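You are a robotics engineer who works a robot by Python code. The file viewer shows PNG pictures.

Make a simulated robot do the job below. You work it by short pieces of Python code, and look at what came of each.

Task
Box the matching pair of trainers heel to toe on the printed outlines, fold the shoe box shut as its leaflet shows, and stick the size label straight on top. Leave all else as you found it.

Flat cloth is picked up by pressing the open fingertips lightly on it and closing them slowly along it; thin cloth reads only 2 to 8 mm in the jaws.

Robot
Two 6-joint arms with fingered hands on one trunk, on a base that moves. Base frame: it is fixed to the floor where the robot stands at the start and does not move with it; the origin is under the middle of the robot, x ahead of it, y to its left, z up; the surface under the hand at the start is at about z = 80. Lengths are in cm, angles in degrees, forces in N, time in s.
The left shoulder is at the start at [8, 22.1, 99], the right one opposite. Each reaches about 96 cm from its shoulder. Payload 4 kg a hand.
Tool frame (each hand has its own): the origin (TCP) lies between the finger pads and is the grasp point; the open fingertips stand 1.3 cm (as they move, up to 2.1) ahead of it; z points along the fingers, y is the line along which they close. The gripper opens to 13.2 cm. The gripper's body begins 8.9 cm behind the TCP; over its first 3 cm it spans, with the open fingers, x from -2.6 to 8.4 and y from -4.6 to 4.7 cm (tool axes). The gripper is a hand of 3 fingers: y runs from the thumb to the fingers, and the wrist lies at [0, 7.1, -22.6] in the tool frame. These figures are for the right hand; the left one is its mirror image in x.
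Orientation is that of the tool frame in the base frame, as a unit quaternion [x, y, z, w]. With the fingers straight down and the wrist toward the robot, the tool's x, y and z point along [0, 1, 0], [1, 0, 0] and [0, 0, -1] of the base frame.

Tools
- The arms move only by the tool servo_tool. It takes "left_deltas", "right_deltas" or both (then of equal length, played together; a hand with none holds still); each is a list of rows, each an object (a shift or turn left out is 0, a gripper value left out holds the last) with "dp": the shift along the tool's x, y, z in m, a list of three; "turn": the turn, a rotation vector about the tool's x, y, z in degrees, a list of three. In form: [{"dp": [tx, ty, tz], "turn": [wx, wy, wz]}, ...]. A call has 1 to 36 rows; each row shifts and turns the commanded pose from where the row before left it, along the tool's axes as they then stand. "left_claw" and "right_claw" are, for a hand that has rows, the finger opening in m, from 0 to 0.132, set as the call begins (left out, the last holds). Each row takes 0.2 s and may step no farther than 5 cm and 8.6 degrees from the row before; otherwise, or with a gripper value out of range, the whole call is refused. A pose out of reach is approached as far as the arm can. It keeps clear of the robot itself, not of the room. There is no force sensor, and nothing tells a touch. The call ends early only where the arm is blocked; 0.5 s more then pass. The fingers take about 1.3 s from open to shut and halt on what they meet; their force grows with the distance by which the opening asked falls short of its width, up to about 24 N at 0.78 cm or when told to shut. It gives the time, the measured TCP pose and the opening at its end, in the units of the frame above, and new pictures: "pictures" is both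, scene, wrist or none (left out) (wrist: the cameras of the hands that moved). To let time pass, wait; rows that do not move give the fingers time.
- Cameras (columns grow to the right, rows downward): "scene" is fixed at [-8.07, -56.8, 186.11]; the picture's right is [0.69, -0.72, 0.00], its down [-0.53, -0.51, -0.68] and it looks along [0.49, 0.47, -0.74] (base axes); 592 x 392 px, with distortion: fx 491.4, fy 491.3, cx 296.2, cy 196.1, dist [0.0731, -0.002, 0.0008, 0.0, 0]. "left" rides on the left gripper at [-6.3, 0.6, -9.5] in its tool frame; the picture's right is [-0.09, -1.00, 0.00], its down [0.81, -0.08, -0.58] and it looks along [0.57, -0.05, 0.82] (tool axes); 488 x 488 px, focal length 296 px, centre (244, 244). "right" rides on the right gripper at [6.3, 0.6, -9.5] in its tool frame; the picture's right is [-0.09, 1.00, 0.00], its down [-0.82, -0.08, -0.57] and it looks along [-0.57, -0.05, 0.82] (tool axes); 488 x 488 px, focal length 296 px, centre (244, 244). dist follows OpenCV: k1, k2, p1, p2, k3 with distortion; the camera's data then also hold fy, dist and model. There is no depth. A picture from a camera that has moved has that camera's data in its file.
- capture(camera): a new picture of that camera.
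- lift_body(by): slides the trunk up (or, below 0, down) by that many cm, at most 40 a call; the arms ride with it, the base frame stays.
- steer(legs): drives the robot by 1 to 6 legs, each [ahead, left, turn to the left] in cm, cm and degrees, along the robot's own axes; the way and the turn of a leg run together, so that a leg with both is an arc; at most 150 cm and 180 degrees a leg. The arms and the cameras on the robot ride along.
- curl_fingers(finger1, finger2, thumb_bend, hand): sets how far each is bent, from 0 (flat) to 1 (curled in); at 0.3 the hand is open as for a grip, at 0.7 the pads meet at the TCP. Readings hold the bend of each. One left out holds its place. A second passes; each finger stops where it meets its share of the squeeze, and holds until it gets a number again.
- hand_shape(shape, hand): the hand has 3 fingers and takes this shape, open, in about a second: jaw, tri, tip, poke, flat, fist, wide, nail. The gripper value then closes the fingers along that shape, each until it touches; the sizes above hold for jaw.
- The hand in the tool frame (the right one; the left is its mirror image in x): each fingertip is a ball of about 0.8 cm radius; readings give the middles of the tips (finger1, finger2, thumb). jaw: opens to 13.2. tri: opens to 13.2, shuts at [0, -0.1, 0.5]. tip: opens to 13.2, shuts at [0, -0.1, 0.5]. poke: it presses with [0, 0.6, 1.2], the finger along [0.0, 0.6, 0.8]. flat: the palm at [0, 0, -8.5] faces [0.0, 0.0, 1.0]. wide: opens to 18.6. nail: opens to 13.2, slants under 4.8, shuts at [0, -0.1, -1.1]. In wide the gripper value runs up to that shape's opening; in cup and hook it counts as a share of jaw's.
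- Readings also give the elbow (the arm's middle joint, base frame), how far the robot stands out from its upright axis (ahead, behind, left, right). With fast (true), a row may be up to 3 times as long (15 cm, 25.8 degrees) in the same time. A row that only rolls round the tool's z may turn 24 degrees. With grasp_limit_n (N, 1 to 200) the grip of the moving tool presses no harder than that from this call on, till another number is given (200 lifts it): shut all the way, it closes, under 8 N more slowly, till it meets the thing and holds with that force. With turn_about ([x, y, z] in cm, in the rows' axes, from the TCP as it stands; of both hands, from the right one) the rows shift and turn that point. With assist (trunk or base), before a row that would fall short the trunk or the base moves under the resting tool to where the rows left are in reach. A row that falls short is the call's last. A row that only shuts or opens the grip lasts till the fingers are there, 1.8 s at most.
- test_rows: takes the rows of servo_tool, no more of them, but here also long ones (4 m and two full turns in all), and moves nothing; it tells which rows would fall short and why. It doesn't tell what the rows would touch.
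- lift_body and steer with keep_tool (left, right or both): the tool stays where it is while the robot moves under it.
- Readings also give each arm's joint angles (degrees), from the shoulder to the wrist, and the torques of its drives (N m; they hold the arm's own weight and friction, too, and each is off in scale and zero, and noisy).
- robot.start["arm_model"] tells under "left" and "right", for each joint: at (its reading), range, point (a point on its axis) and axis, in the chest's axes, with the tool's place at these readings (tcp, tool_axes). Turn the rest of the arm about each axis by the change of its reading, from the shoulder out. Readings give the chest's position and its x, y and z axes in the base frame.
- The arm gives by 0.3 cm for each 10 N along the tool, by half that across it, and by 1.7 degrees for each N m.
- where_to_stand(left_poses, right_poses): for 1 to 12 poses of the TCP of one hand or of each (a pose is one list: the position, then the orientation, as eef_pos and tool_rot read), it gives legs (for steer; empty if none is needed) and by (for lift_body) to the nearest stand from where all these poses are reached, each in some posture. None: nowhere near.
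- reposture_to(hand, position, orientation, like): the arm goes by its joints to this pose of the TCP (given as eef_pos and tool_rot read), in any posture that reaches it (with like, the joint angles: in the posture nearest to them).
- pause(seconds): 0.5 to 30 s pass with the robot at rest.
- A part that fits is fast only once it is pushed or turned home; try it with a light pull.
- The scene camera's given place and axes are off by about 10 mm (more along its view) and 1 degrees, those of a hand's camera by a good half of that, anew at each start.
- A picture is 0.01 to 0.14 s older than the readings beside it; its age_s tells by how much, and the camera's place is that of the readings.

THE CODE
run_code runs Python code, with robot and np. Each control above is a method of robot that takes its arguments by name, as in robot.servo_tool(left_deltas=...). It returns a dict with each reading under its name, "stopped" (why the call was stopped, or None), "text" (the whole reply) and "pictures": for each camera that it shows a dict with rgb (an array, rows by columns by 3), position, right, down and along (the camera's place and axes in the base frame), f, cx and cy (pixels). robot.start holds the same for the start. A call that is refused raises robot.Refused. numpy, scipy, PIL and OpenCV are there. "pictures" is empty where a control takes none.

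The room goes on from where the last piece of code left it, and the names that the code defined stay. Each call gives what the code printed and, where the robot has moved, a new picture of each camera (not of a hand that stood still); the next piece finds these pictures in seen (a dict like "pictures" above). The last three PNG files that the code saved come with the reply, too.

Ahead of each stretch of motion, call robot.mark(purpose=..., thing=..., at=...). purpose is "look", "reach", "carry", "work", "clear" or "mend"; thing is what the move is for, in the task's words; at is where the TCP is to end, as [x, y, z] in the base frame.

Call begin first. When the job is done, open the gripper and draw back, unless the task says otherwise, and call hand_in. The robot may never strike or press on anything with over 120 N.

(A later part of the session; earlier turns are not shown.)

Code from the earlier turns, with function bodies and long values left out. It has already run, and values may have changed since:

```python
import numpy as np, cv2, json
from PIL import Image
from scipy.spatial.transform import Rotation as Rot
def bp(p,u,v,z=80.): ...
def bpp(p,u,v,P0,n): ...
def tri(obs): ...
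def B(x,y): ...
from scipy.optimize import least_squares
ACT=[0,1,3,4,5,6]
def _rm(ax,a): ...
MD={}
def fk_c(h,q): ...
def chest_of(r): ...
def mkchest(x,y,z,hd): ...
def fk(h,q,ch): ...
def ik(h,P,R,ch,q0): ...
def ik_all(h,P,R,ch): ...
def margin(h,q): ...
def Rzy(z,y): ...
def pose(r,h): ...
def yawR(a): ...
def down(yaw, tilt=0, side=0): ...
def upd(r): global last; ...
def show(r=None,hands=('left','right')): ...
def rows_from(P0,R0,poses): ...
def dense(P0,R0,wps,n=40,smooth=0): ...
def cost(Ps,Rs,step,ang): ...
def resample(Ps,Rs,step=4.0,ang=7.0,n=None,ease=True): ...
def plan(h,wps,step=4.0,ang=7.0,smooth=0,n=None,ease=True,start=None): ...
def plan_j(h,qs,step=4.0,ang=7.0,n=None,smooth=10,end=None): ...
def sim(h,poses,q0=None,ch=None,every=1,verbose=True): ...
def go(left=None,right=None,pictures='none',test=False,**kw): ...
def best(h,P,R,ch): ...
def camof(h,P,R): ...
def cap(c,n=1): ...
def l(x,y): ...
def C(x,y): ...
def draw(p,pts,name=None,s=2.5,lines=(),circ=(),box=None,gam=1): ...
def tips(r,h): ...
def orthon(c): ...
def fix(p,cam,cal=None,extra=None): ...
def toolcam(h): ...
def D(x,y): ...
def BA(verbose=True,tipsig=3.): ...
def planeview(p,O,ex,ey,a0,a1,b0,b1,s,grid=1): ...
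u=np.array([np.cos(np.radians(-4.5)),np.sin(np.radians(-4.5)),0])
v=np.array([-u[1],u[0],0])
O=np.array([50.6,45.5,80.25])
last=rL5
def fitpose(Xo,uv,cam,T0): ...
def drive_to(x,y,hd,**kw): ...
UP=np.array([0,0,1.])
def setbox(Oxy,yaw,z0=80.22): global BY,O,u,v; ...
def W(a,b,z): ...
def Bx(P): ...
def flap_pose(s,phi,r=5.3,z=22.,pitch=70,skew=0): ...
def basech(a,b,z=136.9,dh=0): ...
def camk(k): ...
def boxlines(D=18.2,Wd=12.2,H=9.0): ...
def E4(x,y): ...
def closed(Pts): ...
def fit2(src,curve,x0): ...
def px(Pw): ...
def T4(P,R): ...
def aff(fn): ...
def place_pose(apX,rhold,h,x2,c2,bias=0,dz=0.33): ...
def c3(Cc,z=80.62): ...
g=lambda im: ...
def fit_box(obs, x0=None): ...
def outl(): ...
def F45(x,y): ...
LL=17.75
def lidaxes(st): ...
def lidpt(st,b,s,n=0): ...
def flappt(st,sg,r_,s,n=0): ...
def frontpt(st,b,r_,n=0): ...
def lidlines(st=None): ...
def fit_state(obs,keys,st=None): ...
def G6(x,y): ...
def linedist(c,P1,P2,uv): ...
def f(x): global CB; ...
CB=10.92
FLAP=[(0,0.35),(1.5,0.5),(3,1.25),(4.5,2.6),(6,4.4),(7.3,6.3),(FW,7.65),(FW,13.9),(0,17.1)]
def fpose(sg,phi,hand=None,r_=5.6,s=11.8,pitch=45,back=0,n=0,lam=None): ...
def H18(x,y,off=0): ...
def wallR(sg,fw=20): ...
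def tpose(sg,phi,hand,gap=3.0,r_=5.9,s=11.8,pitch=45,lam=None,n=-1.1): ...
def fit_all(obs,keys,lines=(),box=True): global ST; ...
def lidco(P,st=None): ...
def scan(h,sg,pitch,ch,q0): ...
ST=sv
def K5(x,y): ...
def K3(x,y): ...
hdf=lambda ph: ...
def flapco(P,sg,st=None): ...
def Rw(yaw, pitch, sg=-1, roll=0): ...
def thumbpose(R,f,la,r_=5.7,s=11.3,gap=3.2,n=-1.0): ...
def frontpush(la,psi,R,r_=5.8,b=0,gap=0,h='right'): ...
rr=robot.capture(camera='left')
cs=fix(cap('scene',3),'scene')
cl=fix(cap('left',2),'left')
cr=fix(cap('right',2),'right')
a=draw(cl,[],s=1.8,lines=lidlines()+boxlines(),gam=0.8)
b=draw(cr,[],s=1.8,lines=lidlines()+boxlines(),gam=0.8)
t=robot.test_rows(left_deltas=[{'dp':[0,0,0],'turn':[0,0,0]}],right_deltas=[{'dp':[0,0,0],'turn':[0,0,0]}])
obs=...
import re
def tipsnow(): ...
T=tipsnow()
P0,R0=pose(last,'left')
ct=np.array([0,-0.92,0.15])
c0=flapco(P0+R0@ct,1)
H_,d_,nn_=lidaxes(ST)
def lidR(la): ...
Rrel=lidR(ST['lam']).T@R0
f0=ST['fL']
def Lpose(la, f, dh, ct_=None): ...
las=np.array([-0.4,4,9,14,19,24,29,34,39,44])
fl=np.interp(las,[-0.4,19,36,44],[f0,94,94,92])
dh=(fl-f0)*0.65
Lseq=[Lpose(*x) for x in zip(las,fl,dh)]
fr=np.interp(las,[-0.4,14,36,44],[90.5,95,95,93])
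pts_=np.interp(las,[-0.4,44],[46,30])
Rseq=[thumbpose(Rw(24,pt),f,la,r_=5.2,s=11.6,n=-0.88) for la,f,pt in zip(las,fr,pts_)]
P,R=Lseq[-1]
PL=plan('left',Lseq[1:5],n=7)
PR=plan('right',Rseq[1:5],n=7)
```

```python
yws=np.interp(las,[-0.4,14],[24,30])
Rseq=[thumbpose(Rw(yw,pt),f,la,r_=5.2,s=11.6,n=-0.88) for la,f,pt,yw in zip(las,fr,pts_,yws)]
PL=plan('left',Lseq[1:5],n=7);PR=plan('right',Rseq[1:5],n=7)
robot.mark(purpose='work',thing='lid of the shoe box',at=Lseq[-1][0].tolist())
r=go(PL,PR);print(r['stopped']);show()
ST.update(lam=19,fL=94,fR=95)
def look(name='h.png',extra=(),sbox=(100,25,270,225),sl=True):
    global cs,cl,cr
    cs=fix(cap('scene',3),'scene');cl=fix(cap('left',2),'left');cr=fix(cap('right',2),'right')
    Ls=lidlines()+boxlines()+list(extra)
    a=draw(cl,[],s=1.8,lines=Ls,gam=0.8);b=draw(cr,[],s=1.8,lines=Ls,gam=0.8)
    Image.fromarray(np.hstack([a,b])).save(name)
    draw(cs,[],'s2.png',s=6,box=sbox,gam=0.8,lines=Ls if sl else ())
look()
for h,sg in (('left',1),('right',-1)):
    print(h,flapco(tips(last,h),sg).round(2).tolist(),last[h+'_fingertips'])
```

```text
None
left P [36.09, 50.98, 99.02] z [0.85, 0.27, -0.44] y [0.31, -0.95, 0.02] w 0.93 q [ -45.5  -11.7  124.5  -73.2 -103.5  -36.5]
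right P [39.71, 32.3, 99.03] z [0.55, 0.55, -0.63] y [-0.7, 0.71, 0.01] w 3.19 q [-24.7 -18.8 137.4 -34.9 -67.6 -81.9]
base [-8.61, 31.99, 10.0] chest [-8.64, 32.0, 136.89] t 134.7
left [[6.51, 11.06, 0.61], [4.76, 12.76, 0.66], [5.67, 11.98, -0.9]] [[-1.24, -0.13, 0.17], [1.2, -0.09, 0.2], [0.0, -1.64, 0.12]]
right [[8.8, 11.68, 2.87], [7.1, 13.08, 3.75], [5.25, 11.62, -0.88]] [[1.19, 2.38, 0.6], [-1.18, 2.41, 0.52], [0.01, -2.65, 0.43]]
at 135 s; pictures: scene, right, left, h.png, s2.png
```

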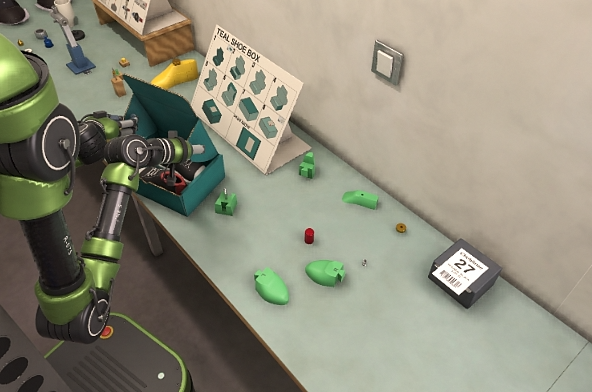

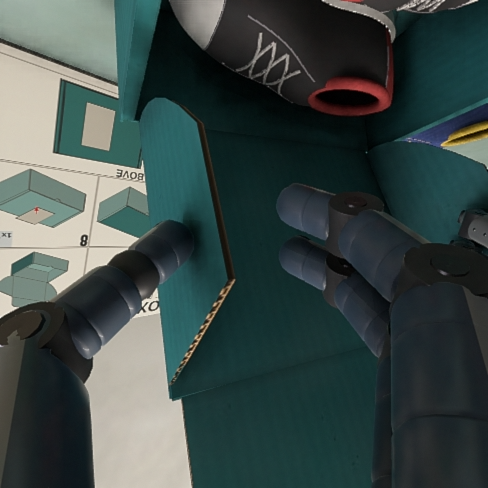

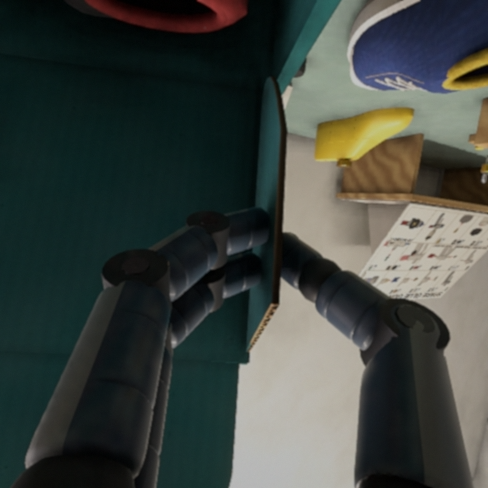

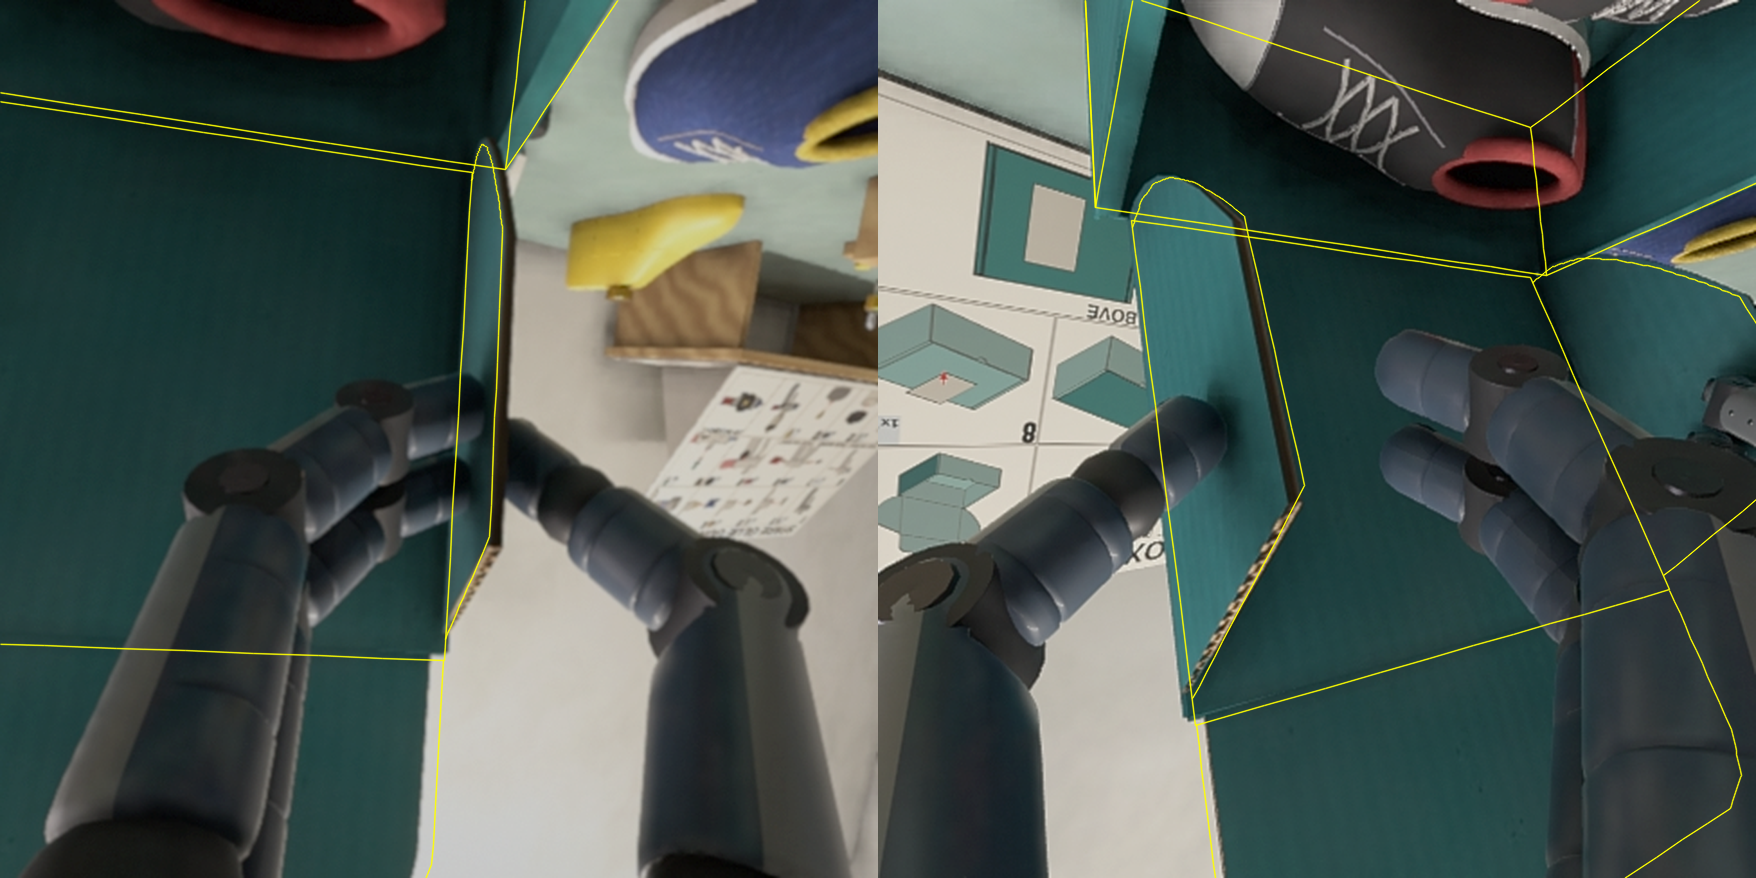

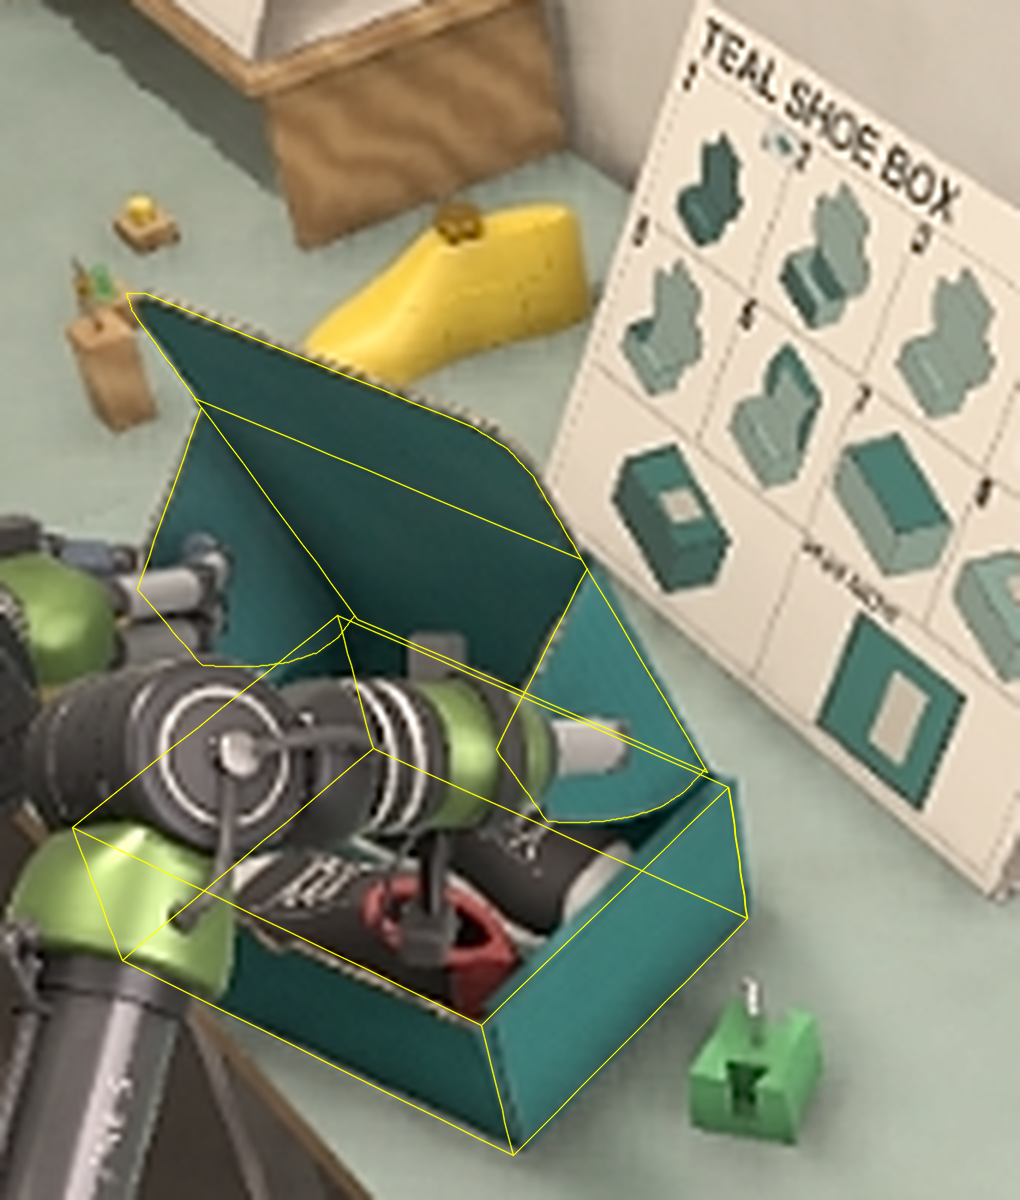

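```python
las=np.array([24,29,34,40,46]);fl=np.interp(las,[19,24,36,46],[94,95,95,93]);dh=(fl-f0)*0.62
Lseq=[Lpose(*x) for x in zip(las,fl,dh)]
fr=np.interp(las,[19,36,46],[95,95,93.5]);pts_=np.interp(las,[19,46],[39,28])
Rseq=[thumbpose(Rw(30,pt),f,la,r_=5.25,s=11.6,n=-0.88) for la,f,pt in zip(las,fr,pts_)]
PL=plan('left',Lseq,n=9);PR=plan('right',Rseq,n=9)
print(sim('left',PL,verbose=False)[1:],sim('right',PR,verbose=False)[1:]);t=go(PL,PR,test=True);print(t)
if t.startswith('every row'):
    r=go(PL,PR);print(r['stopped']);show()
    ST.update(lam=46,fL=92,fR=93)
    look()
    for h,sg in (('left',1),('right',-1)):
        print(h,flapco(tips(last,h),sg).round(2).tolist(),last[h+'_fingertips'])
```

```text
(np.float64(8.393622858293826e-10), np.float64(11.838100446234122)) (np.float64(6.706886026532934e-11), np.float64(10.111476819234412))
every row is in reach
left fingertips at the last pose, as now bent (base frame): [[33.4, 50.5, 92.4], [33.4, 50.5, 94.8], [32.9, 51.8, 93.5]]
right fingertips at the last pose, as now bent (base frame): [[35.1, 32.8, 92.5], [35.9, 33.5, 94.7], [38.9, 29.5, 93.7]]
None
left P [33.09, 50.34, 93.68] z [0.96, 0.28, 0.01] y [0.28, -0.96, 0.03] w 0.93 q [ -54.7  -18.6  104.1  -88.3 -101.     6.5]
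right P [36.89, 31.01, 93.79] z [0.63, 0.61, -0.47] y [-0.7, 0.72, 0.0] w 3.27 q [-26.3 -31.3 130.4 -48.9 -46.2 -56.1]
base [-8.6, 31.99, 10.0] chest [-8.65, 31.87, 136.85] t 137.1
left [[6.36, 10.83, 0.71], [4.6, 12.52, 0.72], [5.53, 11.74, -0.81]] [[-1.24, -0.13, 0.17], [1.2, -0.09, 0.2], [0.0, -1.64, 0.12]]
right [[8.2, 12.64, 2.77], [6.08, 13.47, 3.43], [5.2, 11.29, -1.28]] [[1.19, 2.38, 0.6], [-1.18, 2.41, 0.52], [0.04, -2.71, 0.48]]
at 137 s; pictures: scene, right, left, h.png, s2.png
```

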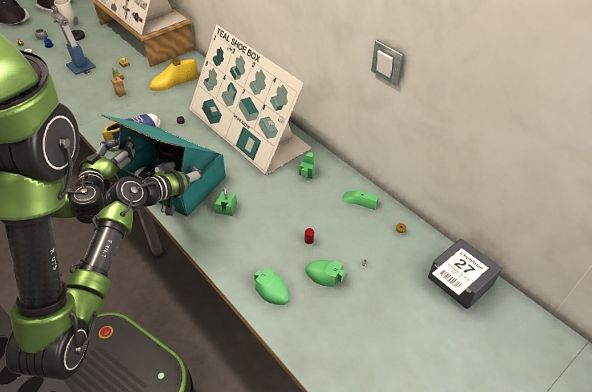

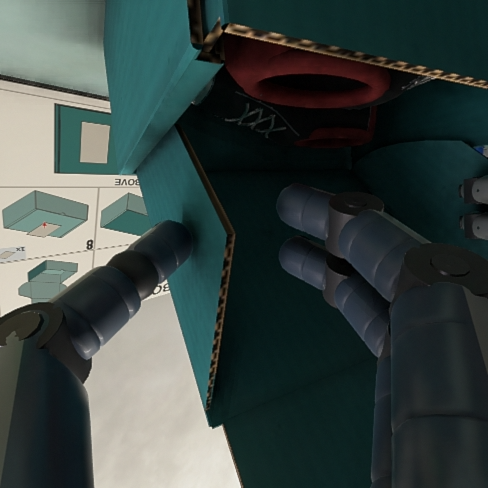

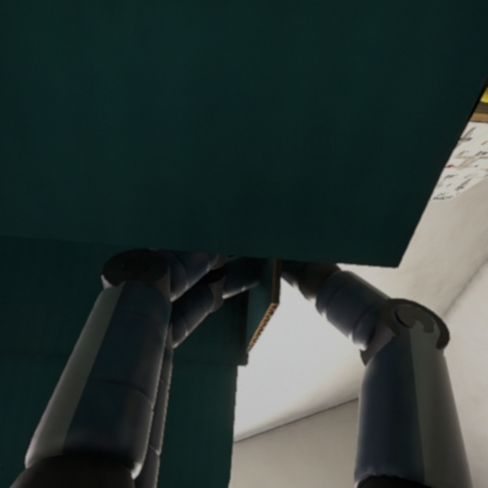

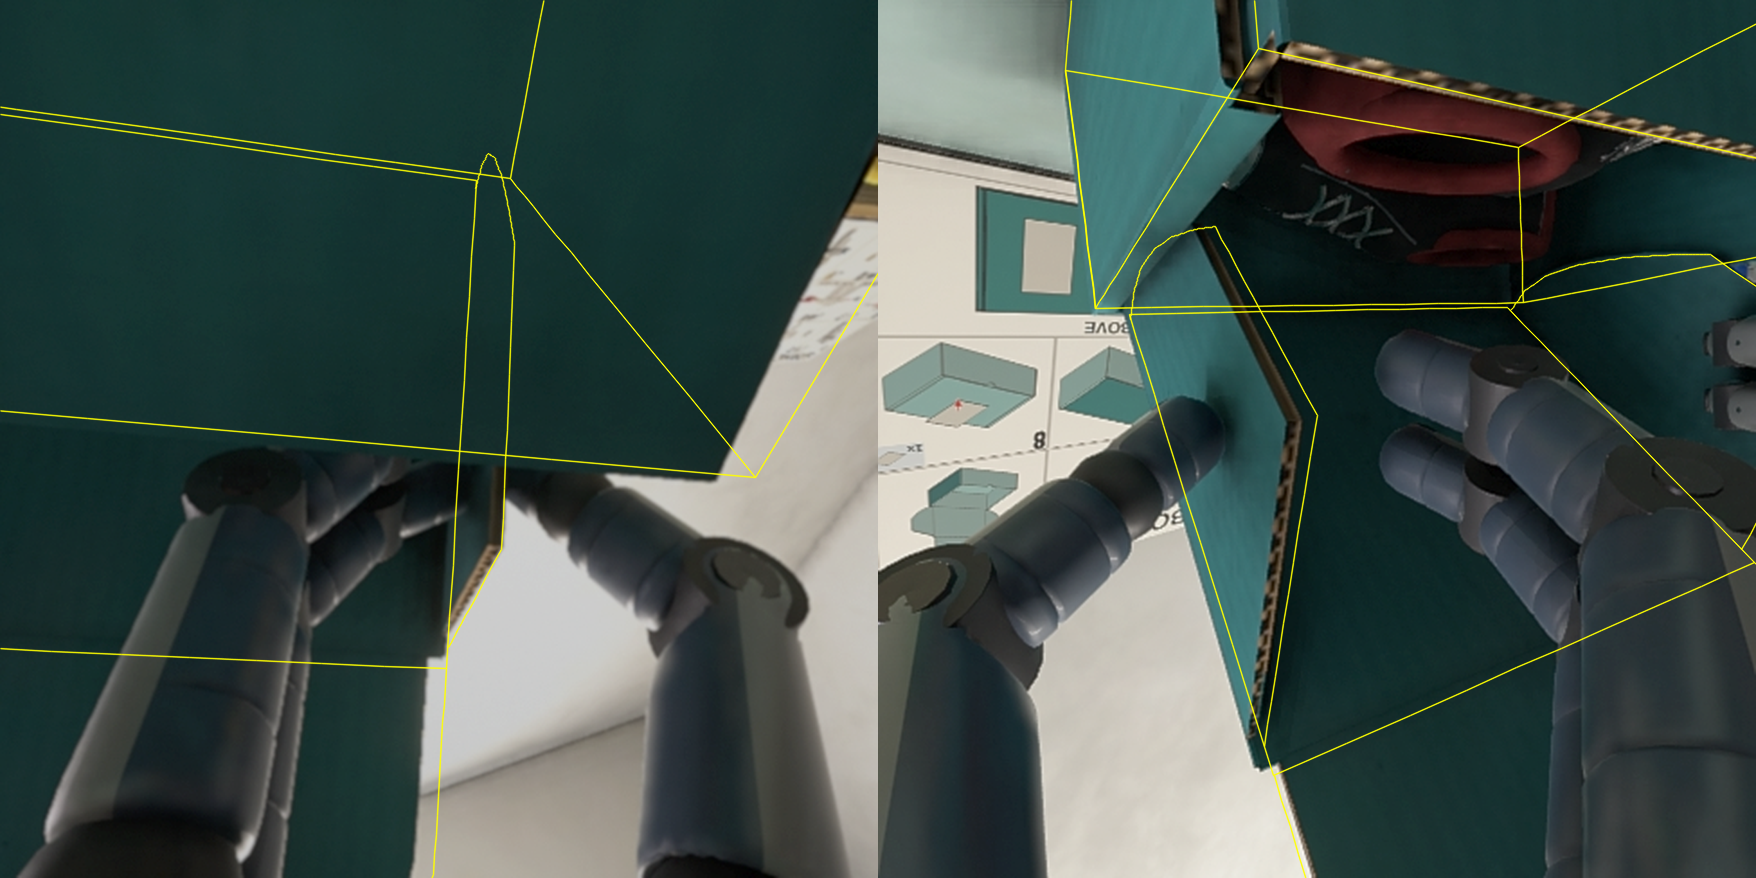

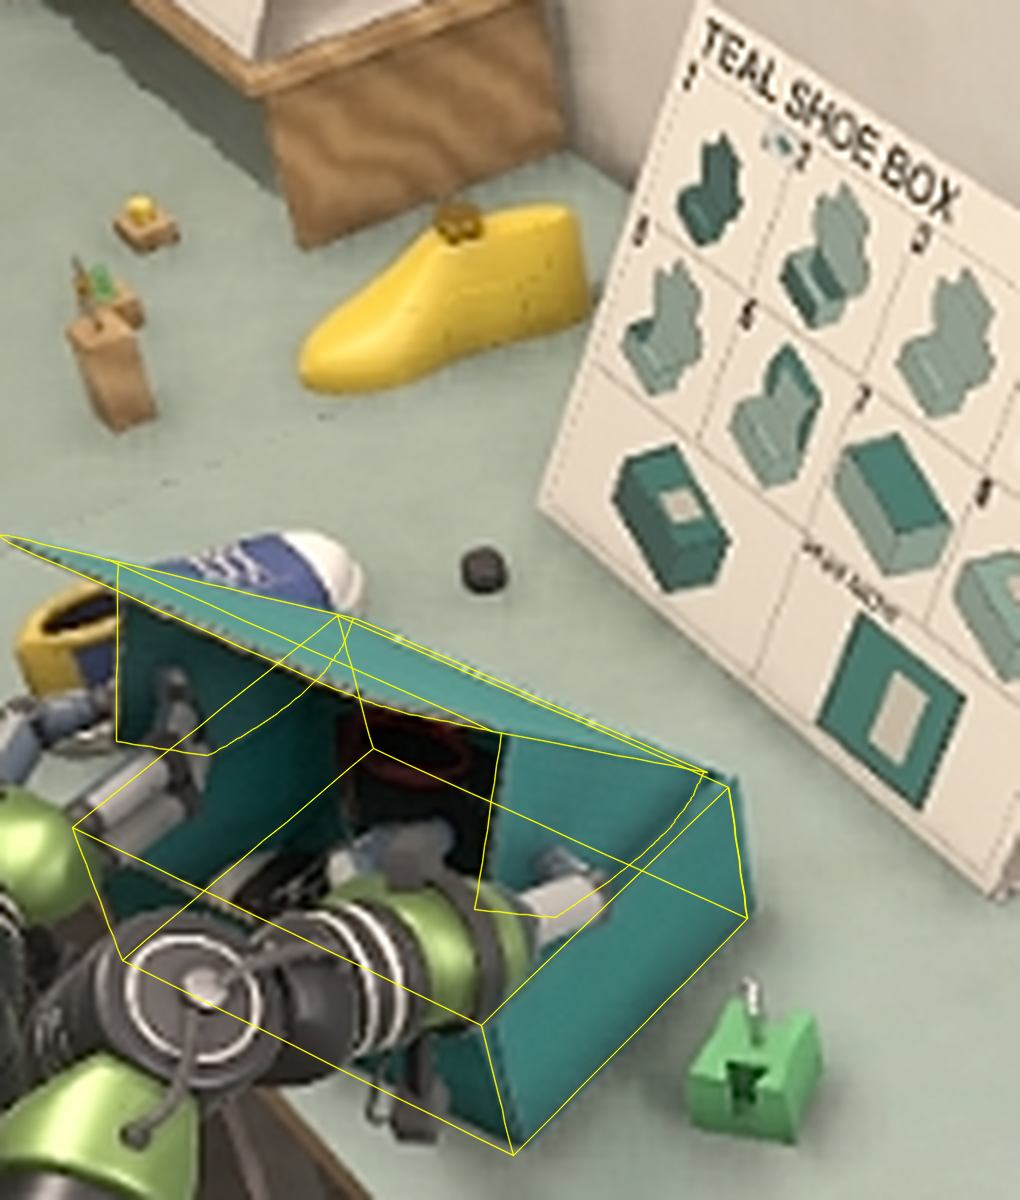

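```python
crr=fix(cap('right',6),'right')
draw(crr,[],'a.png',s=6,box=(300,90,488,250),gam=0.45)
draw(crr,[],'b.png',s=3.5,box=(130,0,488,200),gam=0.6)
print(Bx(crr['position']),Bx(cl['position']))
# front wall top edge: intersect rays with z=9.05
for px in [(1290,42),(1283,58),(1500,88),(1500,103),(1750,146),(1750,158)]:
    print(px,[Bx(bp(crr,*H18(*px,878),O[2]+z)) for z in (8.9,9.05,9.2)])
def hit(c,uv,z): return Bx(bp(c,*uv,O[2]+z))
for px in [(716,481),(400,457),(0,423)]:
    print('L',px,[hit(cl,H18(*px,0),z) for z in (8.9,9.05,9.2)])
```

```text
[-23.63 -14.65  12.39] [-22.46   8.29   5.94]
(1290, 42) [array([-18.25, -11.86,   8.9 ]), array([-18.48, -11.98,   9.05]), array([-18.71, -12.1 ,   9.2 ])]
(1283, 58) [array([-17.96, -11.81,   8.9 ]), array([-18.21, -11.94,   9.05]), array([-18.45, -12.06,   9.2 ])]
(1500, 88) [array([-18.3 ,  -8.89,   8.9 ]), array([-18.53,  -9.14,   9.05]), array([-18.76,  -9.39,   9.2 ])]
(1500, 103) [array([-18.  ,  -8.58,   8.9 ]), array([-18.25,  -8.84,   9.05]), array([-18.49,  -9.1 ,   9.2 ])]
(1750, 146) [array([-18.33,  -2.72,   8.9 ]), array([-18.55,  -3.24,   9.05]), array([-18.78,  -3.75,   9.2 ])]
(1750, 158) [array([-17.99,  -1.97,   8.9 ]), array([-18.24,  -2.52,   9.05]), array([-18.48,  -3.06,   9.2 ])]
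L (716, 481) [array([-18.46,  11.58,   8.9 ]), array([-18.26,  11.75,   9.05]), array([-18.06,  11.91,   9.2 ])]
L (400, 457) [array([-18.51,   8.45,   8.9 ]), array([-18.31,   8.45,   9.05]), array([-18.11,   8.46,   9.2 ])]
L (0, 423) [array([-18.51,   5.01,   8.9 ]), array([-18.31,   4.84,   9.05]), array([-18.11,   4.68,   9.2 ])]
at 137 s; pictures: a.png, b.png
```

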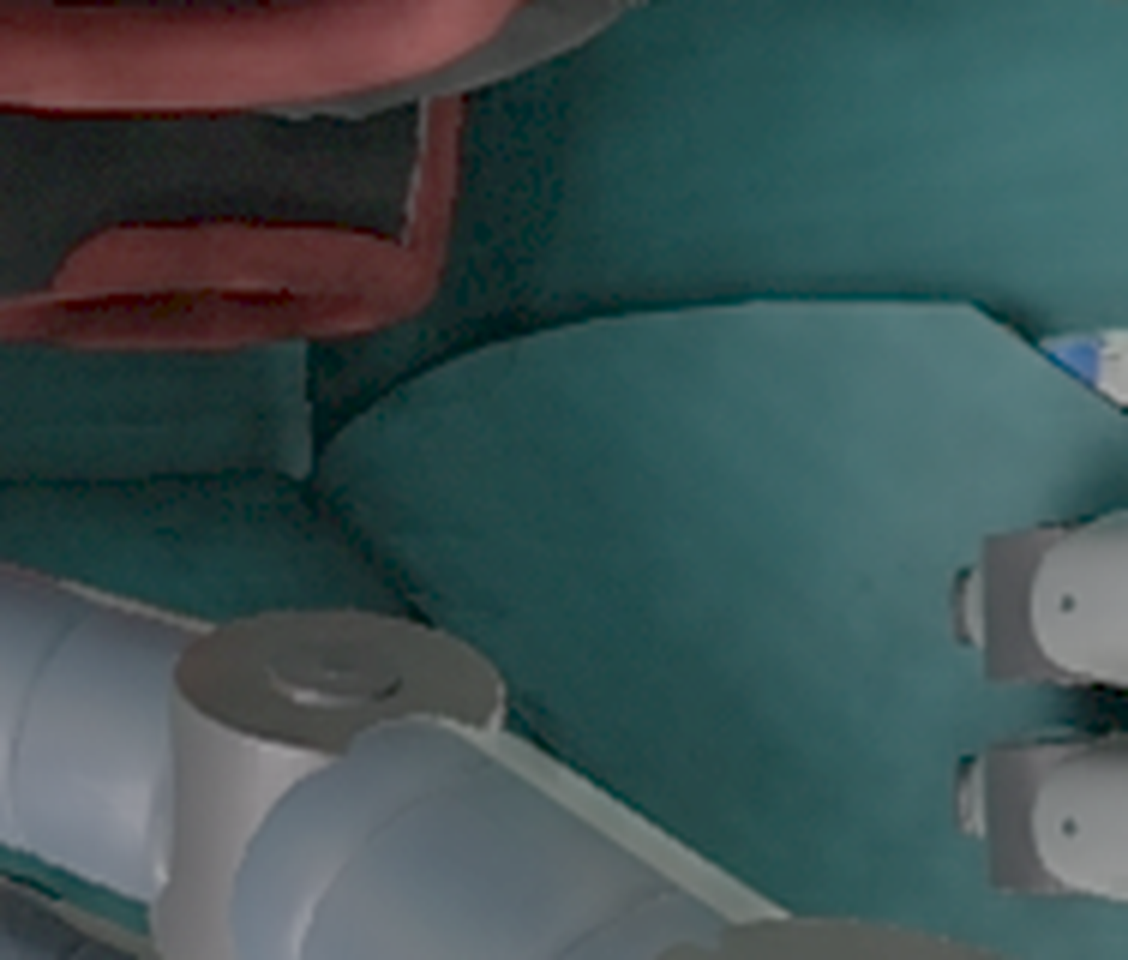

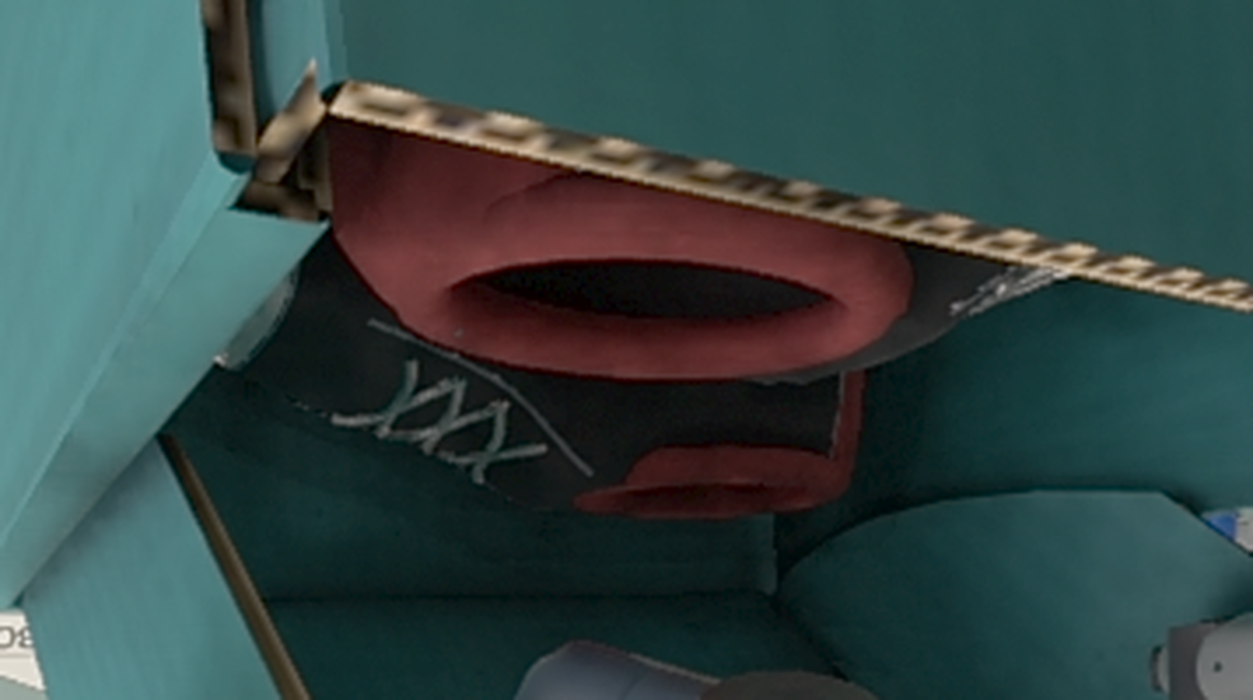

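```python
P,R=pose(last,'right')
def toolhit(c,h,uv,x):
    P,R=pose(last,h);p=bpp(c,*uv,P+R[:,0]*x,R[:,0]);return ((p-P)@R).round(2)
for nm,uv,x in [('f1 tip',(302,207),1.2),('f1 dip',(355,201),2.05),('f1 pip',(447,265),2.2),('th dip',(138,270),0.3),('th pip',(28,322),1.1),('f1 low',(445,480),1.6)]:
    print(nm,toolhit(cr,'right',uv,x))
for nm,uv,x in [('f1 dip',(207,219),-2.05),('f1 pip',(133,265),-2.2),('th pip',(418,318),-1.1),('f1 low',(78,470),-1.6),('th low',(412,480),-0.3)]:
    print('L',nm,toolhit(cl,'left',uv,x))
```

```text
f1 tip [1.2  2.51 0.02]
f1 dip [ 2.05  3.84 -1.41]
f1 pip [ 2.2   4.68 -4.72]
th dip [ 0.3  -3.22 -1.8 ]
th pip [ 1.1  -4.94 -4.55]
f1 low [ 1.6   2.99 -8.09]
L f1 dip [-2.05  1.83 -0.87]
L f1 pip [-2.2   3.52 -3.97]
L th pip [-1.1  -4.92 -4.13]
L f1 low [-1.6   3.08 -8.43]
L th low [-0.3  -3.22 -7.96]
at 137 s; pictures: none, as the robot has not moved
```

```python
from scipy.spatial import cKDTree
def handsph(h,gap=0,yf=None,yt=None):
    m=1 if h=='right' else -1;S=[];nm=[]
    yf=gap/2+0.8 if yf is None else yf;yt=gap/2+0.9 if yt is None else yt
    for name,x,y,sg in (('f1',1.2*m,yf,1),('f2',-1.2*m,yf,1),('th',0,yt,-1)):
        k=y-0.8;pts=[(y,0.5,0.8),(y+1.6-0.13*min(k,5),-1.05-0.2*min(k,4),0.85),(3.9+0.47*k,-4.15-0.3*min(k,3),1.1),(2.6,-9,1.15)]
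        for i,(A,Bb) in enumerate(zip(pts[:-1],pts[1:])):
            for t in np.linspace(0,1,6)[:-1]:
                p=np.array(A)*(1-t)+np.array(Bb)*t;S.append([x,sg*p[0],p[1],p[2]]);nm.append('%s.%d'%(name,i) if (i or t) else name)
    for y in (-2,0,2): S.append([0,y,-11.3,2.7]);nm.append('palm')
    for z,y in ((-14,0.5),(-17,2),(-20,4.5),(-22.6,7.1)): S.append([0,y,z,4.4]);nm.append('wrist')
    S.append([-4.6*m,1,-15,1.6]);nm.append('topbox')
    for x,z in ((6.6,-10.3),(5,-11.5),(3.5,-12.5)): S.append([x*m,0.6,z,1.9]);nm.append('cam')
    return np.array(S),nm
def plate(fn,xs,ys,ok=lambda x,y:True): return np.array([fn(x,y) for x in xs for y in ys if ok(x,y)])
def grid2(o,e1,e2,xs,ys,ok=None):
    X,Y=[a.ravel() for a in np.meshgrid(xs,ys)]
    if ok is not None: k=ok(X,Y);X,Y=X[k],Y[k]
    return o+X[:,None]*e1+Y[:,None]*e2
FWA=-18.25
def obst(st,parts='LFSW'):
    out={}
    if 'L' in parts: o=lidpt(st,0,0);out['lid']=grid2(o,v,lidpt(st,0,1)-o,np.linspace(-11,11,67),np.linspace(0,LL,54))
    if 'F' in parts: o=frontpt(st,0,0);out['front']=grid2(o,v,frontpt(st,0,1)-o,np.linspace(-10.5,10.5,64),np.linspace(0,7.8,27),lambda b,r_:(abs(b)<8.5)|(r_<5.8)|((abs(b)-8.5)**2+(r_-5.8)**2<4.1))
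    if 'S' in parts:
        for sg in (1,-1):
            o=flappt(st,sg,0,0);out['flap%+d'%sg]=grid2(o,flappt(st,sg,1,0)-o,flappt(st,sg,0,1)-o,np.linspace(0,8.12,25),np.linspace(0,17.1,52),lambda r_,s:(s<17.1-r_*3.2/8.12)&(s>np.interp(r_,[p[0] for p in FLAP[:7]],[p[1] for p in FLAP[:7]])))
    if 'W' in parts:
        zs=np.linspace(0,8.9,28)
        out['walls']=np.vstack([grid2(W(FWA,0,0),v,UP,np.linspace(-11.8,11.8,70),zs),grid2(W(0,0,0),v,UP,np.linspace(-11.8,11.8,70),zs)]+[grid2(W(0,b,0),u,UP,np.linspace(-17.8,0,54),zs) for b in (-12.05,-11.4,11.4,12.05)])
    return out
def clear(h,P,R,ob,gap=0,**kw):
    S,nm=handsph(h,gap,**kw);C_=S[:,:3]@R.T+P;res={}
    for k,pts in ob.items():
        d=cKDTree(pts).query(C_)[0]-S[:,3]-0.15;i=d.argmin();res[k]=(round(float(d[i]),2),nm[i])
    return res
def handhand(PL_,PR_,gl=0,gr=0):
    A,na=handsph('left',gl);Bq,nb=handsph('right',gr);a=A[:,:3]@PL_[1].T+PL_[0];b=Bq[:,:3]@PR_[1].T+PR_[0]
    d=np.linalg.norm(a[:,None]-b[None],axis=2)-A[:,3][:,None]-Bq[:,3][None];i,j=np.unravel_index(d.argmin(),d.shape);return round(float(d[i,j]),1),na[i],nb[j]
def frontco(P,st):
    o=frontpt(st,0,0);q=np.array(P)-o;return np.stack([q@v,q@(frontpt(st,0,1)-o),q@(frontpt(st,0,0,1)-o)],-1)
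def fpush(la,psi,R,r_=5.5,b=0,off=0,h='right'):
    # TCP (tip cluster) over flap point (b,r_); slide along the normal till the first sphere touches the outer face
    st=dict(ST,lam=la,psi=psi);S,nm=handsph(h);nrm=frontpt(st,0,0,1)-frontpt(st,0,0,0)
    P=frontpt(st,b,r_,0)-R@np.array([0,0,0.45]);c=frontco(S[:,:3]@R.T+P,st)
    over=np.maximum(c[:,1]-7.8,0);k=over<S[:,3]+0.15
    pen=np.where(k,c[:,2]+np.sqrt(np.maximum((S[:,3]+0.15)**2-over**2,0)),-99);i=pen.argmax()
    return P-nrm*(pen[i]+off),R,(nm[i],c[i,:2].round(2).tolist())
Lnow=pose(last,'left');q0=np.array(last['right_joint angles']);ch=chest_of(last)
for la,psi,yw,pt,ro,rr_ in [(46,0,32,52,0,5.2),(46,0,32,52,-20,5.2),(46,0,32,52,20,5.2),(46,20,32,50,10,5.2),(46,40,30,45,0,5.2),(46,60,30,38,0,5.2),(46,83,28,30,0,5.2),(50,106,28,22,0,5.2),(68,106,28,15,0,5.2)]:
    P,R,inf=fpush(la,psi,Rw(yw,pt,roll=ro),rr_);q0,e=ik('right',P,R,ch,q0);st=dict(ST,lam=la,psi=psi)
    print(la,psi,ro,Bx(P),inf,q0[ACT],'e%.1f'%e,handhand(Lnow,(P,R)),clear('right',P,R,obst(st,'LW')),'L:',clear('left',*Lnow,obst(st,'F'),yf=-0.1,yt=1.64))
```

```text
46 0 0 [-14.8   -0.15  27.46] ('f1.1', [1.04, 7.56]) [ -46.27    2.39  142.62  -48.25 -107.08  -96.99] e0.0 (11.0, 'f2.2', 'f1') {'lid': (4.71, 'th'), 'walls': (16.66, 'f1')} L: {'front': (5.89, 'f2.1')}
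46 0 -20 [-14.41  -0.15  27.87] ('f1.1', [0.26, 8.08]) [ -45.51   -1.51  144.53  -44.33  -92.93 -110.68] e0.0 (11.5, 'f2.2', 'f1') {'lid': (4.71, 'f1'), 'walls': (17.01, 'f1')} L: {'front': (5.89, 'f2.1')}
46 0 20 [-15.15  -0.15  27.1 ] ('f1', [0.65, 5.64]) [ -45.01    2.44  141.8   -46.27 -115.    -80.89] e1.5 (10.7, 'f2.2', 'f1') {'lid': (4.37, 'th'), 'walls': (16.47, 'f1')} L: {'front': (5.89, 'f2.1')}
46 20 10 [-16.82  -0.15  25.94] ('f1', [0.44, 5.99]) [ -48.8    -1.04  143.66  -49.23 -111.52  -85.05] e0.0 (9.7, 'f2.2', 'f1') {'lid': (4.28, 'th'), 'walls': (15.04, 'f1')} L: {'front': (5.89, 'f2.1')}
46 40 0 [-18.    -0.16  24.17] ('f1', [0.29, 6.24]) [-53.39 -10.48 144.4  -52.49 -99.19 -79.88] e0.0 (8.3, 'f2.2', 'f1') {'lid': (4.14, 'th'), 'walls': (13.13, 'f1')} L: {'front': (5.81, 'f2.2')}
46 60 0 [-18.42  -0.18  21.97] ('f1', [0.34, 6.44]) [-55.74 -18.54 142.46 -54.84 -89.59 -66.32] e0.0 (6.6, 'f2.2', 'f1') {'lid': (4.01, 'th'), 'walls': (10.9, 'f1')} L: {'front': (3.46, 'f2.2')}
46 83 0 [-17.85  -0.18  19.51] ('th', [-0.77, 4.86]) [-57.72 -23.62 136.82 -60.86 -81.61 -49.95] e0.0 (4.5, 'wrist', 'cam') {'lid': (3.86, 'f2'), 'walls': (8.37, 'f1')} L: {'front': (0.74, 'f2.2')}
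50 106 0 [-17.25  -0.2   16.64] ('th', [-0.77, 5.03]) [-58.03 -27.18 129.35 -67.95 -73.   -33.42] e0.0 (3.4, 'f2.2', 'f1.1') {'lid': (3.59, 'f2'), 'walls': (5.52, 'f1')} L: {'front': (-1.02, 'f2.2')}
68 106 0 [-18.7   -0.2   10.99] ('th', [-0.77, 5.16]) [-62.77 -29.42 116.86 -78.64 -71.25 -11.02] e0.0 (-0.4, 'wrist', 'wrist') {'lid': (3.42, 'f2'), 'walls': (0.1, 'f1')} L: {'front': (-0.93, 'f1.2')}
at 137 s; pictures: none, as the robot has not moved
```

```python
P,R=pose(last,'right');print(Bx(P))
st=dict(ST,fR=89)
w1=(P-R[:,2]*4.5-v*0.5,R)
pre=fpush(46,0,Rw(32,52,roll=5),5.2,off=0.8)[:2]
wps=[w1,(W(-18.6,-17.5,20),Rw(40,34)),(W(-17.8,-17.0,28.0),Rw(42,44)),(W(-14.8,-8,29.2),Rw(36,50,roll=3)),pre]
PR=plan('right',wps,step=3.5,ang=6,smooth=2.5);ob=obst(st);q0=np.array(last['right_joint angles'])
for i,(P,R) in enumerate(PR):
    q0,e=ik('right',P,R,ch,q0);print(i,Bx(P),q0[ACT],'e%.1f'%e,{k:x for k,x in clear('right',P,R,ob,3.2 if i<4 else 1).items() if x[0]<3.5},handhand(Lnow,(P,R)))
print(go(None,PR,test=True))
```

```text
[-13.37  -9.77  13.57]
0 [-14.56 -10.62  14.3 ] [-24.78 -33.38 132.48 -47.41 -45.35 -57.7 ] e0.0 {'flap-1': (0.61, 'th')} (11.2, 'wrist', 'wrist')
1 [-16.61 -12.55  15.93] [-18.89 -37.66 137.53 -40.07 -41.52 -66.46] e0.0 {'flap-1': (2.01, 'f2')} (13.0, 'wrist', 'f1.2')
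2 [-17.72 -14.91  17.88] [ -4.73 -38.81 142.56 -14.66 -38.37 -95.8 ] e0.0 {} (14.9, 'wrist', 'f1.2')
3 [-18.37 -16.98  20.28] [   8.14  -36.09  147.      7.96  -46.86 -121.84] e0.1 {} (17.4, 'wrist', 'f1.2')
4 [-18.25 -17.28  23.49] [  13.51  -29.67  147.     17.3   -55.85 -130.79] e2.8 {} (19.2, 'wrist', 'f1.2')
5 [-17.87 -16.88  26.69] [  13.96  -18.08  147.     18.4   -72.81 -130.65] e5.1 {} (20.9, 'wrist', 'f1.1')
6 [-16.94 -14.41  28.35] [  -1.42   -4.92  147.     -0.77  -92.7  -119.7 ] e5.8 {'front': (2.61, 'f2')} (20.8, 'wrist', 'f1.1')
7 [-15.91 -11.33  28.76] [ -20.14    0.06  147.    -24.86 -102.21 -111.29] e4.6 {'front': (0.41, 'f1')} (19.3, 'f2.2', 'f1')
8 [-15.02  -8.2   29.01] [ -30.17    1.64  147.    -36.02 -105.89 -106.35] e2.7 {'front': (0.94, 'f1.0')} (17.1, 'f2.2', 'f1')
9 [-14.63  -4.98  28.71] [ -36.86    1.46  147.    -41.37 -107.27 -101.32] e0.7 {'front': (0.99, 'f1.0')} (14.7, 'f2.2', 'f1')
10 [-14.44  -1.76  28.19] [ -42.74    3.13  144.21  -46.06 -109.51  -96.83] e0.0 {'front': (0.76, 'f1.1')} (12.4, 'f2.2', 'f1')
11 [-14.35  -0.15  27.93] [ -45.46    4.71  141.83  -48.42 -110.95  -94.8 ] e0.0 {'front': (0.65, 'f1.1')} (11.4, 'f2.2', 'f1')
right hand would fall short: row 4, 5, 6, 7, 8, 9, 10 (row 4: joint 3 at its end (1 is at the shoulder); short by 0.6 cm and 1.0 degrees; another posture of the arm reaches the last pose; with assist the robot looks for a place from which the rows are in reach)
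right fingertips at the last pose, as now bent (base frame): [[31.3, 41.6, 107.1], [32.7, 42.8, 108.7], [35.4, 38.4, 107.8]]
at 137 s; pictures: scene
```

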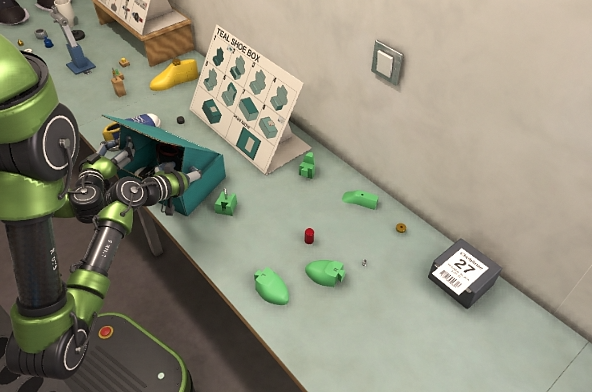

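```python
def optpath(h,qa,qb,pts,gapf,N=14,marg=1.3,other=None,init=None,jm=2.5,wrot=0.3,omarg=3.5,extra=None):
    ch=chest_of(last);tree=cKDTree(pts);lo=MD[h]['rng'][ACT,0]+jm;hi=MD[h]['rng'][ACT,1]-jm
    Ss=[handsph(h,gapf(i/N))[0] for i in range(N+1)]
    qa=np.array(qa,float)[ACT];qb=np.array(qb,float)[ACT]
    X0=np.linspace(qa,qb,N+1)[1:-1] if init is None else np.array(init)
    def FK(x):
        q=np.zeros(7);q[ACT]=x;return fk(h,q,ch)[:2]
    def cl_(P,R,S,i):
        C_=S[:,:3]@R.T+P;d=tree.query(C_)[0]-S[:,3]-0.15;m=marg*min(1,0.45+0.3*min(i,N-i));o=[np.maximum(m-d,0)*4]
        if other is not None:
            Ao=other(i/N);dd=np.linalg.norm(C_[:,None]-Ao[None,:,:3],axis=2)-S[:,3][:,None]-Ao[:,3][None];o.append(np.maximum(omarg-dd.min(1),0)*2)
        return np.concatenate(o)
    def f(x):
        Q=np.vstack([qa,x.reshape(-1,6),qb]);F=[FK(q) for q in Q];Ps=np.array([a[0] for a in F])
        rv=np.array([Rot.from_matrix(b[1]@a[1].T).as_rotvec(degrees=True) for a,b in zip(F[:-1],F[1:])])
        res=[np.diff(Ps,axis=0).ravel()*0.5,rv.ravel()*0.5*wrot,np.diff(Ps,2,axis=0).ravel()*0.8,np.diff(rv,axis=0).ravel()*0.8*wrot,np.diff(Q,axis=0).ravel()*0.04]
        res+=[cl_(*F[i],Ss[i],i) for i in range(1,N)]
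        res+=[cl_(*FK((Q[i]+Q[i+1])/2),Ss[i],i+0.5) for i in range(N)]
        if extra: res.append(extra(F,Q))
        return np.concatenate(res)
    r=least_squares(f,np.clip(X0,lo+.01,hi-.01).ravel(),bounds=(np.tile(lo,N-1),np.tile(hi,N-1)),max_nfev=25,diff_step=None,x_scale=5)
    Q=np.vstack([qa,r.x.reshape(-1,6),qb]);return Q,[FK(q) for q in Q]
def sphw(h,PR_,gap=0,**kw):
    S=handsph(h,gap,**kw)[0].copy();S[:,:3]=S[:,:3]@PR_[1].T+PR_[0];return S
import time;t0=time.time()
qa=ik('right',*w1,ch,last['right_joint angles'])[0];qb=ik('right',*pre,ch,q0)[0]
wps2=[(W(-17.5,-16.5,18),Rw(36,26)),(W(-14.5,-17.0,26.0),Rw(40,32)),(W(-12.5,-8,30),Rw(36,44,roll=3)),pre]
ini=plan('right',wps2,n=12,ease=False,smooth=2.5,start=w1);qq=qa;I=[]
for P,R in ini[:-1]: qq=ik('right',P,R,ch,qq)[0];I.append(qq[ACT])
Lsp=sphw('left',Lnow)
Q,F=optpath('right',qa,qb,np.vstack(list(ob.values())),lambda t:3.2*max(0,1-t*1.5),N=12,init=I,other=lambda t:Lsp,marg=1.5,jm=2.0)
print(time.time()-t0)
for i,(P,R) in enumerate(F):
    print(i,Bx(P),Q[i],{k:x for k,x in clear('right',P,R,ob,3.2*max(0,1-i/8)).items() if x[0]<3.5},handhand(Lnow,(P,R)))
```

```text
41.60853052139282
0 [-16.82 -12.24  15.7 ] [-21.83 -38.05 136.93 -45.05 -43.09 -60.36] {'flap-1': (2.16, 'f1')} (12.6, 'wrist', 'f1.2')
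1 [-15.83 -13.44  17.12] [-12.67 -36.41 138.88 -29.38 -39.53 -77.5 ] {'flap-1': (1.55, 'f2')} (14.5, 'wrist', 'f1.2')
2 [-14.84 -14.48  18.56] [ -5.61 -33.76 140.45 -14.97 -40.8  -92.85] {'lid': (2.54, 'f2'), 'front': (2.75, 'f2'), 'flap-1': (1.52, 'f2')} (16.4, 'wrist', 'f1.2')
3 [-13.79 -15.22  20.01] [  -1.11  -30.15  141.77   -5.62  -45.73 -102.81] {'lid': (1.7, 'f2'), 'front': (2.1, 'f2'), 'flap-1': (1.82, 'f2')} (18.2, 'wrist', 'f1.2')
4 [-12.66 -15.44  21.46] [   0.42  -25.7   142.89   -2.01  -52.8  -107.1 ] {'lid': (1.72, 'f2'), 'front': (1.8, 'f2.1'), 'flap-1': (2.15, 'f2')} (19.4, 'f2.2', 'f1.1')
5 [-11.5  -15.07  22.9 ] [  -0.69  -20.62  143.8    -2.61  -61.07 -107.7 ] {'lid': (2.07, 'f1.0'), 'front': (2.06, 'f2.1'), 'flap-1': (2.35, 'f1')} (19.6, 'f2.2', 'f1.1')
6 [-10.52 -14.16  24.28] [  -3.79  -15.25  144.5    -5.78  -70.06 -106.64] {'lid': (1.98, 'f1.0'), 'front': (1.79, 'f1.1'), 'flap-1': (2.35, 'f1')} (19.5, 'f2.2', 'f1.1')
7 [ -9.95 -12.6   25.4 ] [  -8.84  -10.32  144.9   -11.1   -78.83 -104.63] {'lid': (2.37, 'f1.0'), 'front': (1.49, 'f1.2'), 'flap-1': (2.71, 'f1')} (18.8, 'f2.2', 'f1.1')
8 [ -9.98 -10.42  26.12] [ -15.66   -6.51  144.99  -18.25  -86.52 -102.  ] {'lid': (2.89, 'f1'), 'front': (1.84, 'f1.2'), 'flap-1': (3.39, 'f1')} (17.5, 'f2.2', 'f1.1')
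9 [-10.58  -7.94  26.61] [-23.26  -3.47 144.8  -26.08 -93.42 -99.48] {'lid': (3.13, 'f1'), 'front': (1.98, 'f1.2')} (15.8, 'f2.2', 'f1.1')
10 [-11.6   -5.35  27.05] [-30.99  -0.76 144.29 -33.88 -99.77 -97.39] {'lid': (3.41, 'f1'), 'front': (1.78, 'f1.1')} (14.1, 'f2.2', 'f1.0')
11 [-12.91  -2.75  27.48] [ -38.46    1.88  143.35  -41.36 -105.59  -95.82] {'front': (1.36, 'f1.1')} (12.5, 'f2.2', 'f1')
12 [-14.35  -0.15  27.93] [ -45.46    4.71  141.83  -48.42 -110.95  -94.8 ] {'front': (0.76, 'f1.1')} (11.5, 'f2.2', 'f1')
at 137 s; pictures: none, as the robot has not moved
```

```python
print([min(x[0] for x in clear('right',P,R,ob,0).values()) for P,R in F])
print([min(x[0] for x in clear('right',P,R,ob,3.2).values()) for P,R in F])
robot.mark(purpose='reach',thing='front flap of the shoe box',at=pre[0].tolist())
r=go(None,plan('right',[w1],n=3));print(r['stopped'])
PR=plan('right',F[1:],step=3.2,ang=6.5);t=go(None,PR,test=True);print(len(PR),t)
if t.startswith('every row'):
    r=go(None,PR,right_claw=0.0);print(r['stopped']);show();ST['fR']=89
    look()
    print(frontco(tips(last,'right'),ST).round(2).tolist(),last['right_fingertips'])
```

```text
[1.15, 1.25, 1.78, 2.21, 2.25, 2.32, 2.01, 1.54, 1.84, 1.98, 1.78, 1.36, 0.76]
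[2.16, 1.65, 1.56, 1.53, 1.2, 1.38, 1.0, 1.14, 1.63, 1.82, 1.58, 1.05, 0.44]
None
10 every row is in reach
right fingertips at the last pose, as now bent (base frame): [[31.3, 41.4, 107.1], [32.7, 42.6, 108.6], [35.3, 38.4, 107.7]]
None
left P [33.19, 50.38, 93.69] z [0.96, 0.28, 0.01] y [0.28, -0.96, 0.03] w 0.93 q [ -54.7  -18.6  104.1  -88.3 -101.     6.5]
right P [33.45, 40.09, 108.27] z [0.43, 0.45, -0.78] y [-0.67, 0.74, 0.05] w 0.01 q [ -45.8    4.2  142.7  -48.7 -110.8  -94.8]
base [-8.61, 31.99, 10.0] chest [-8.58, 32.09, 136.92] t 141.8
[[-0.36, 5.55, -2.13], [0.51, 5.48, -4.31], [-0.23, 5.7, -3.36]] [[1.23, 0.06, 0.39], [-1.11, 0.17, 0.33], [0.05, -0.13, 0.06]]
at 142 s; pictures: scene, right, h.png, s2.png
```

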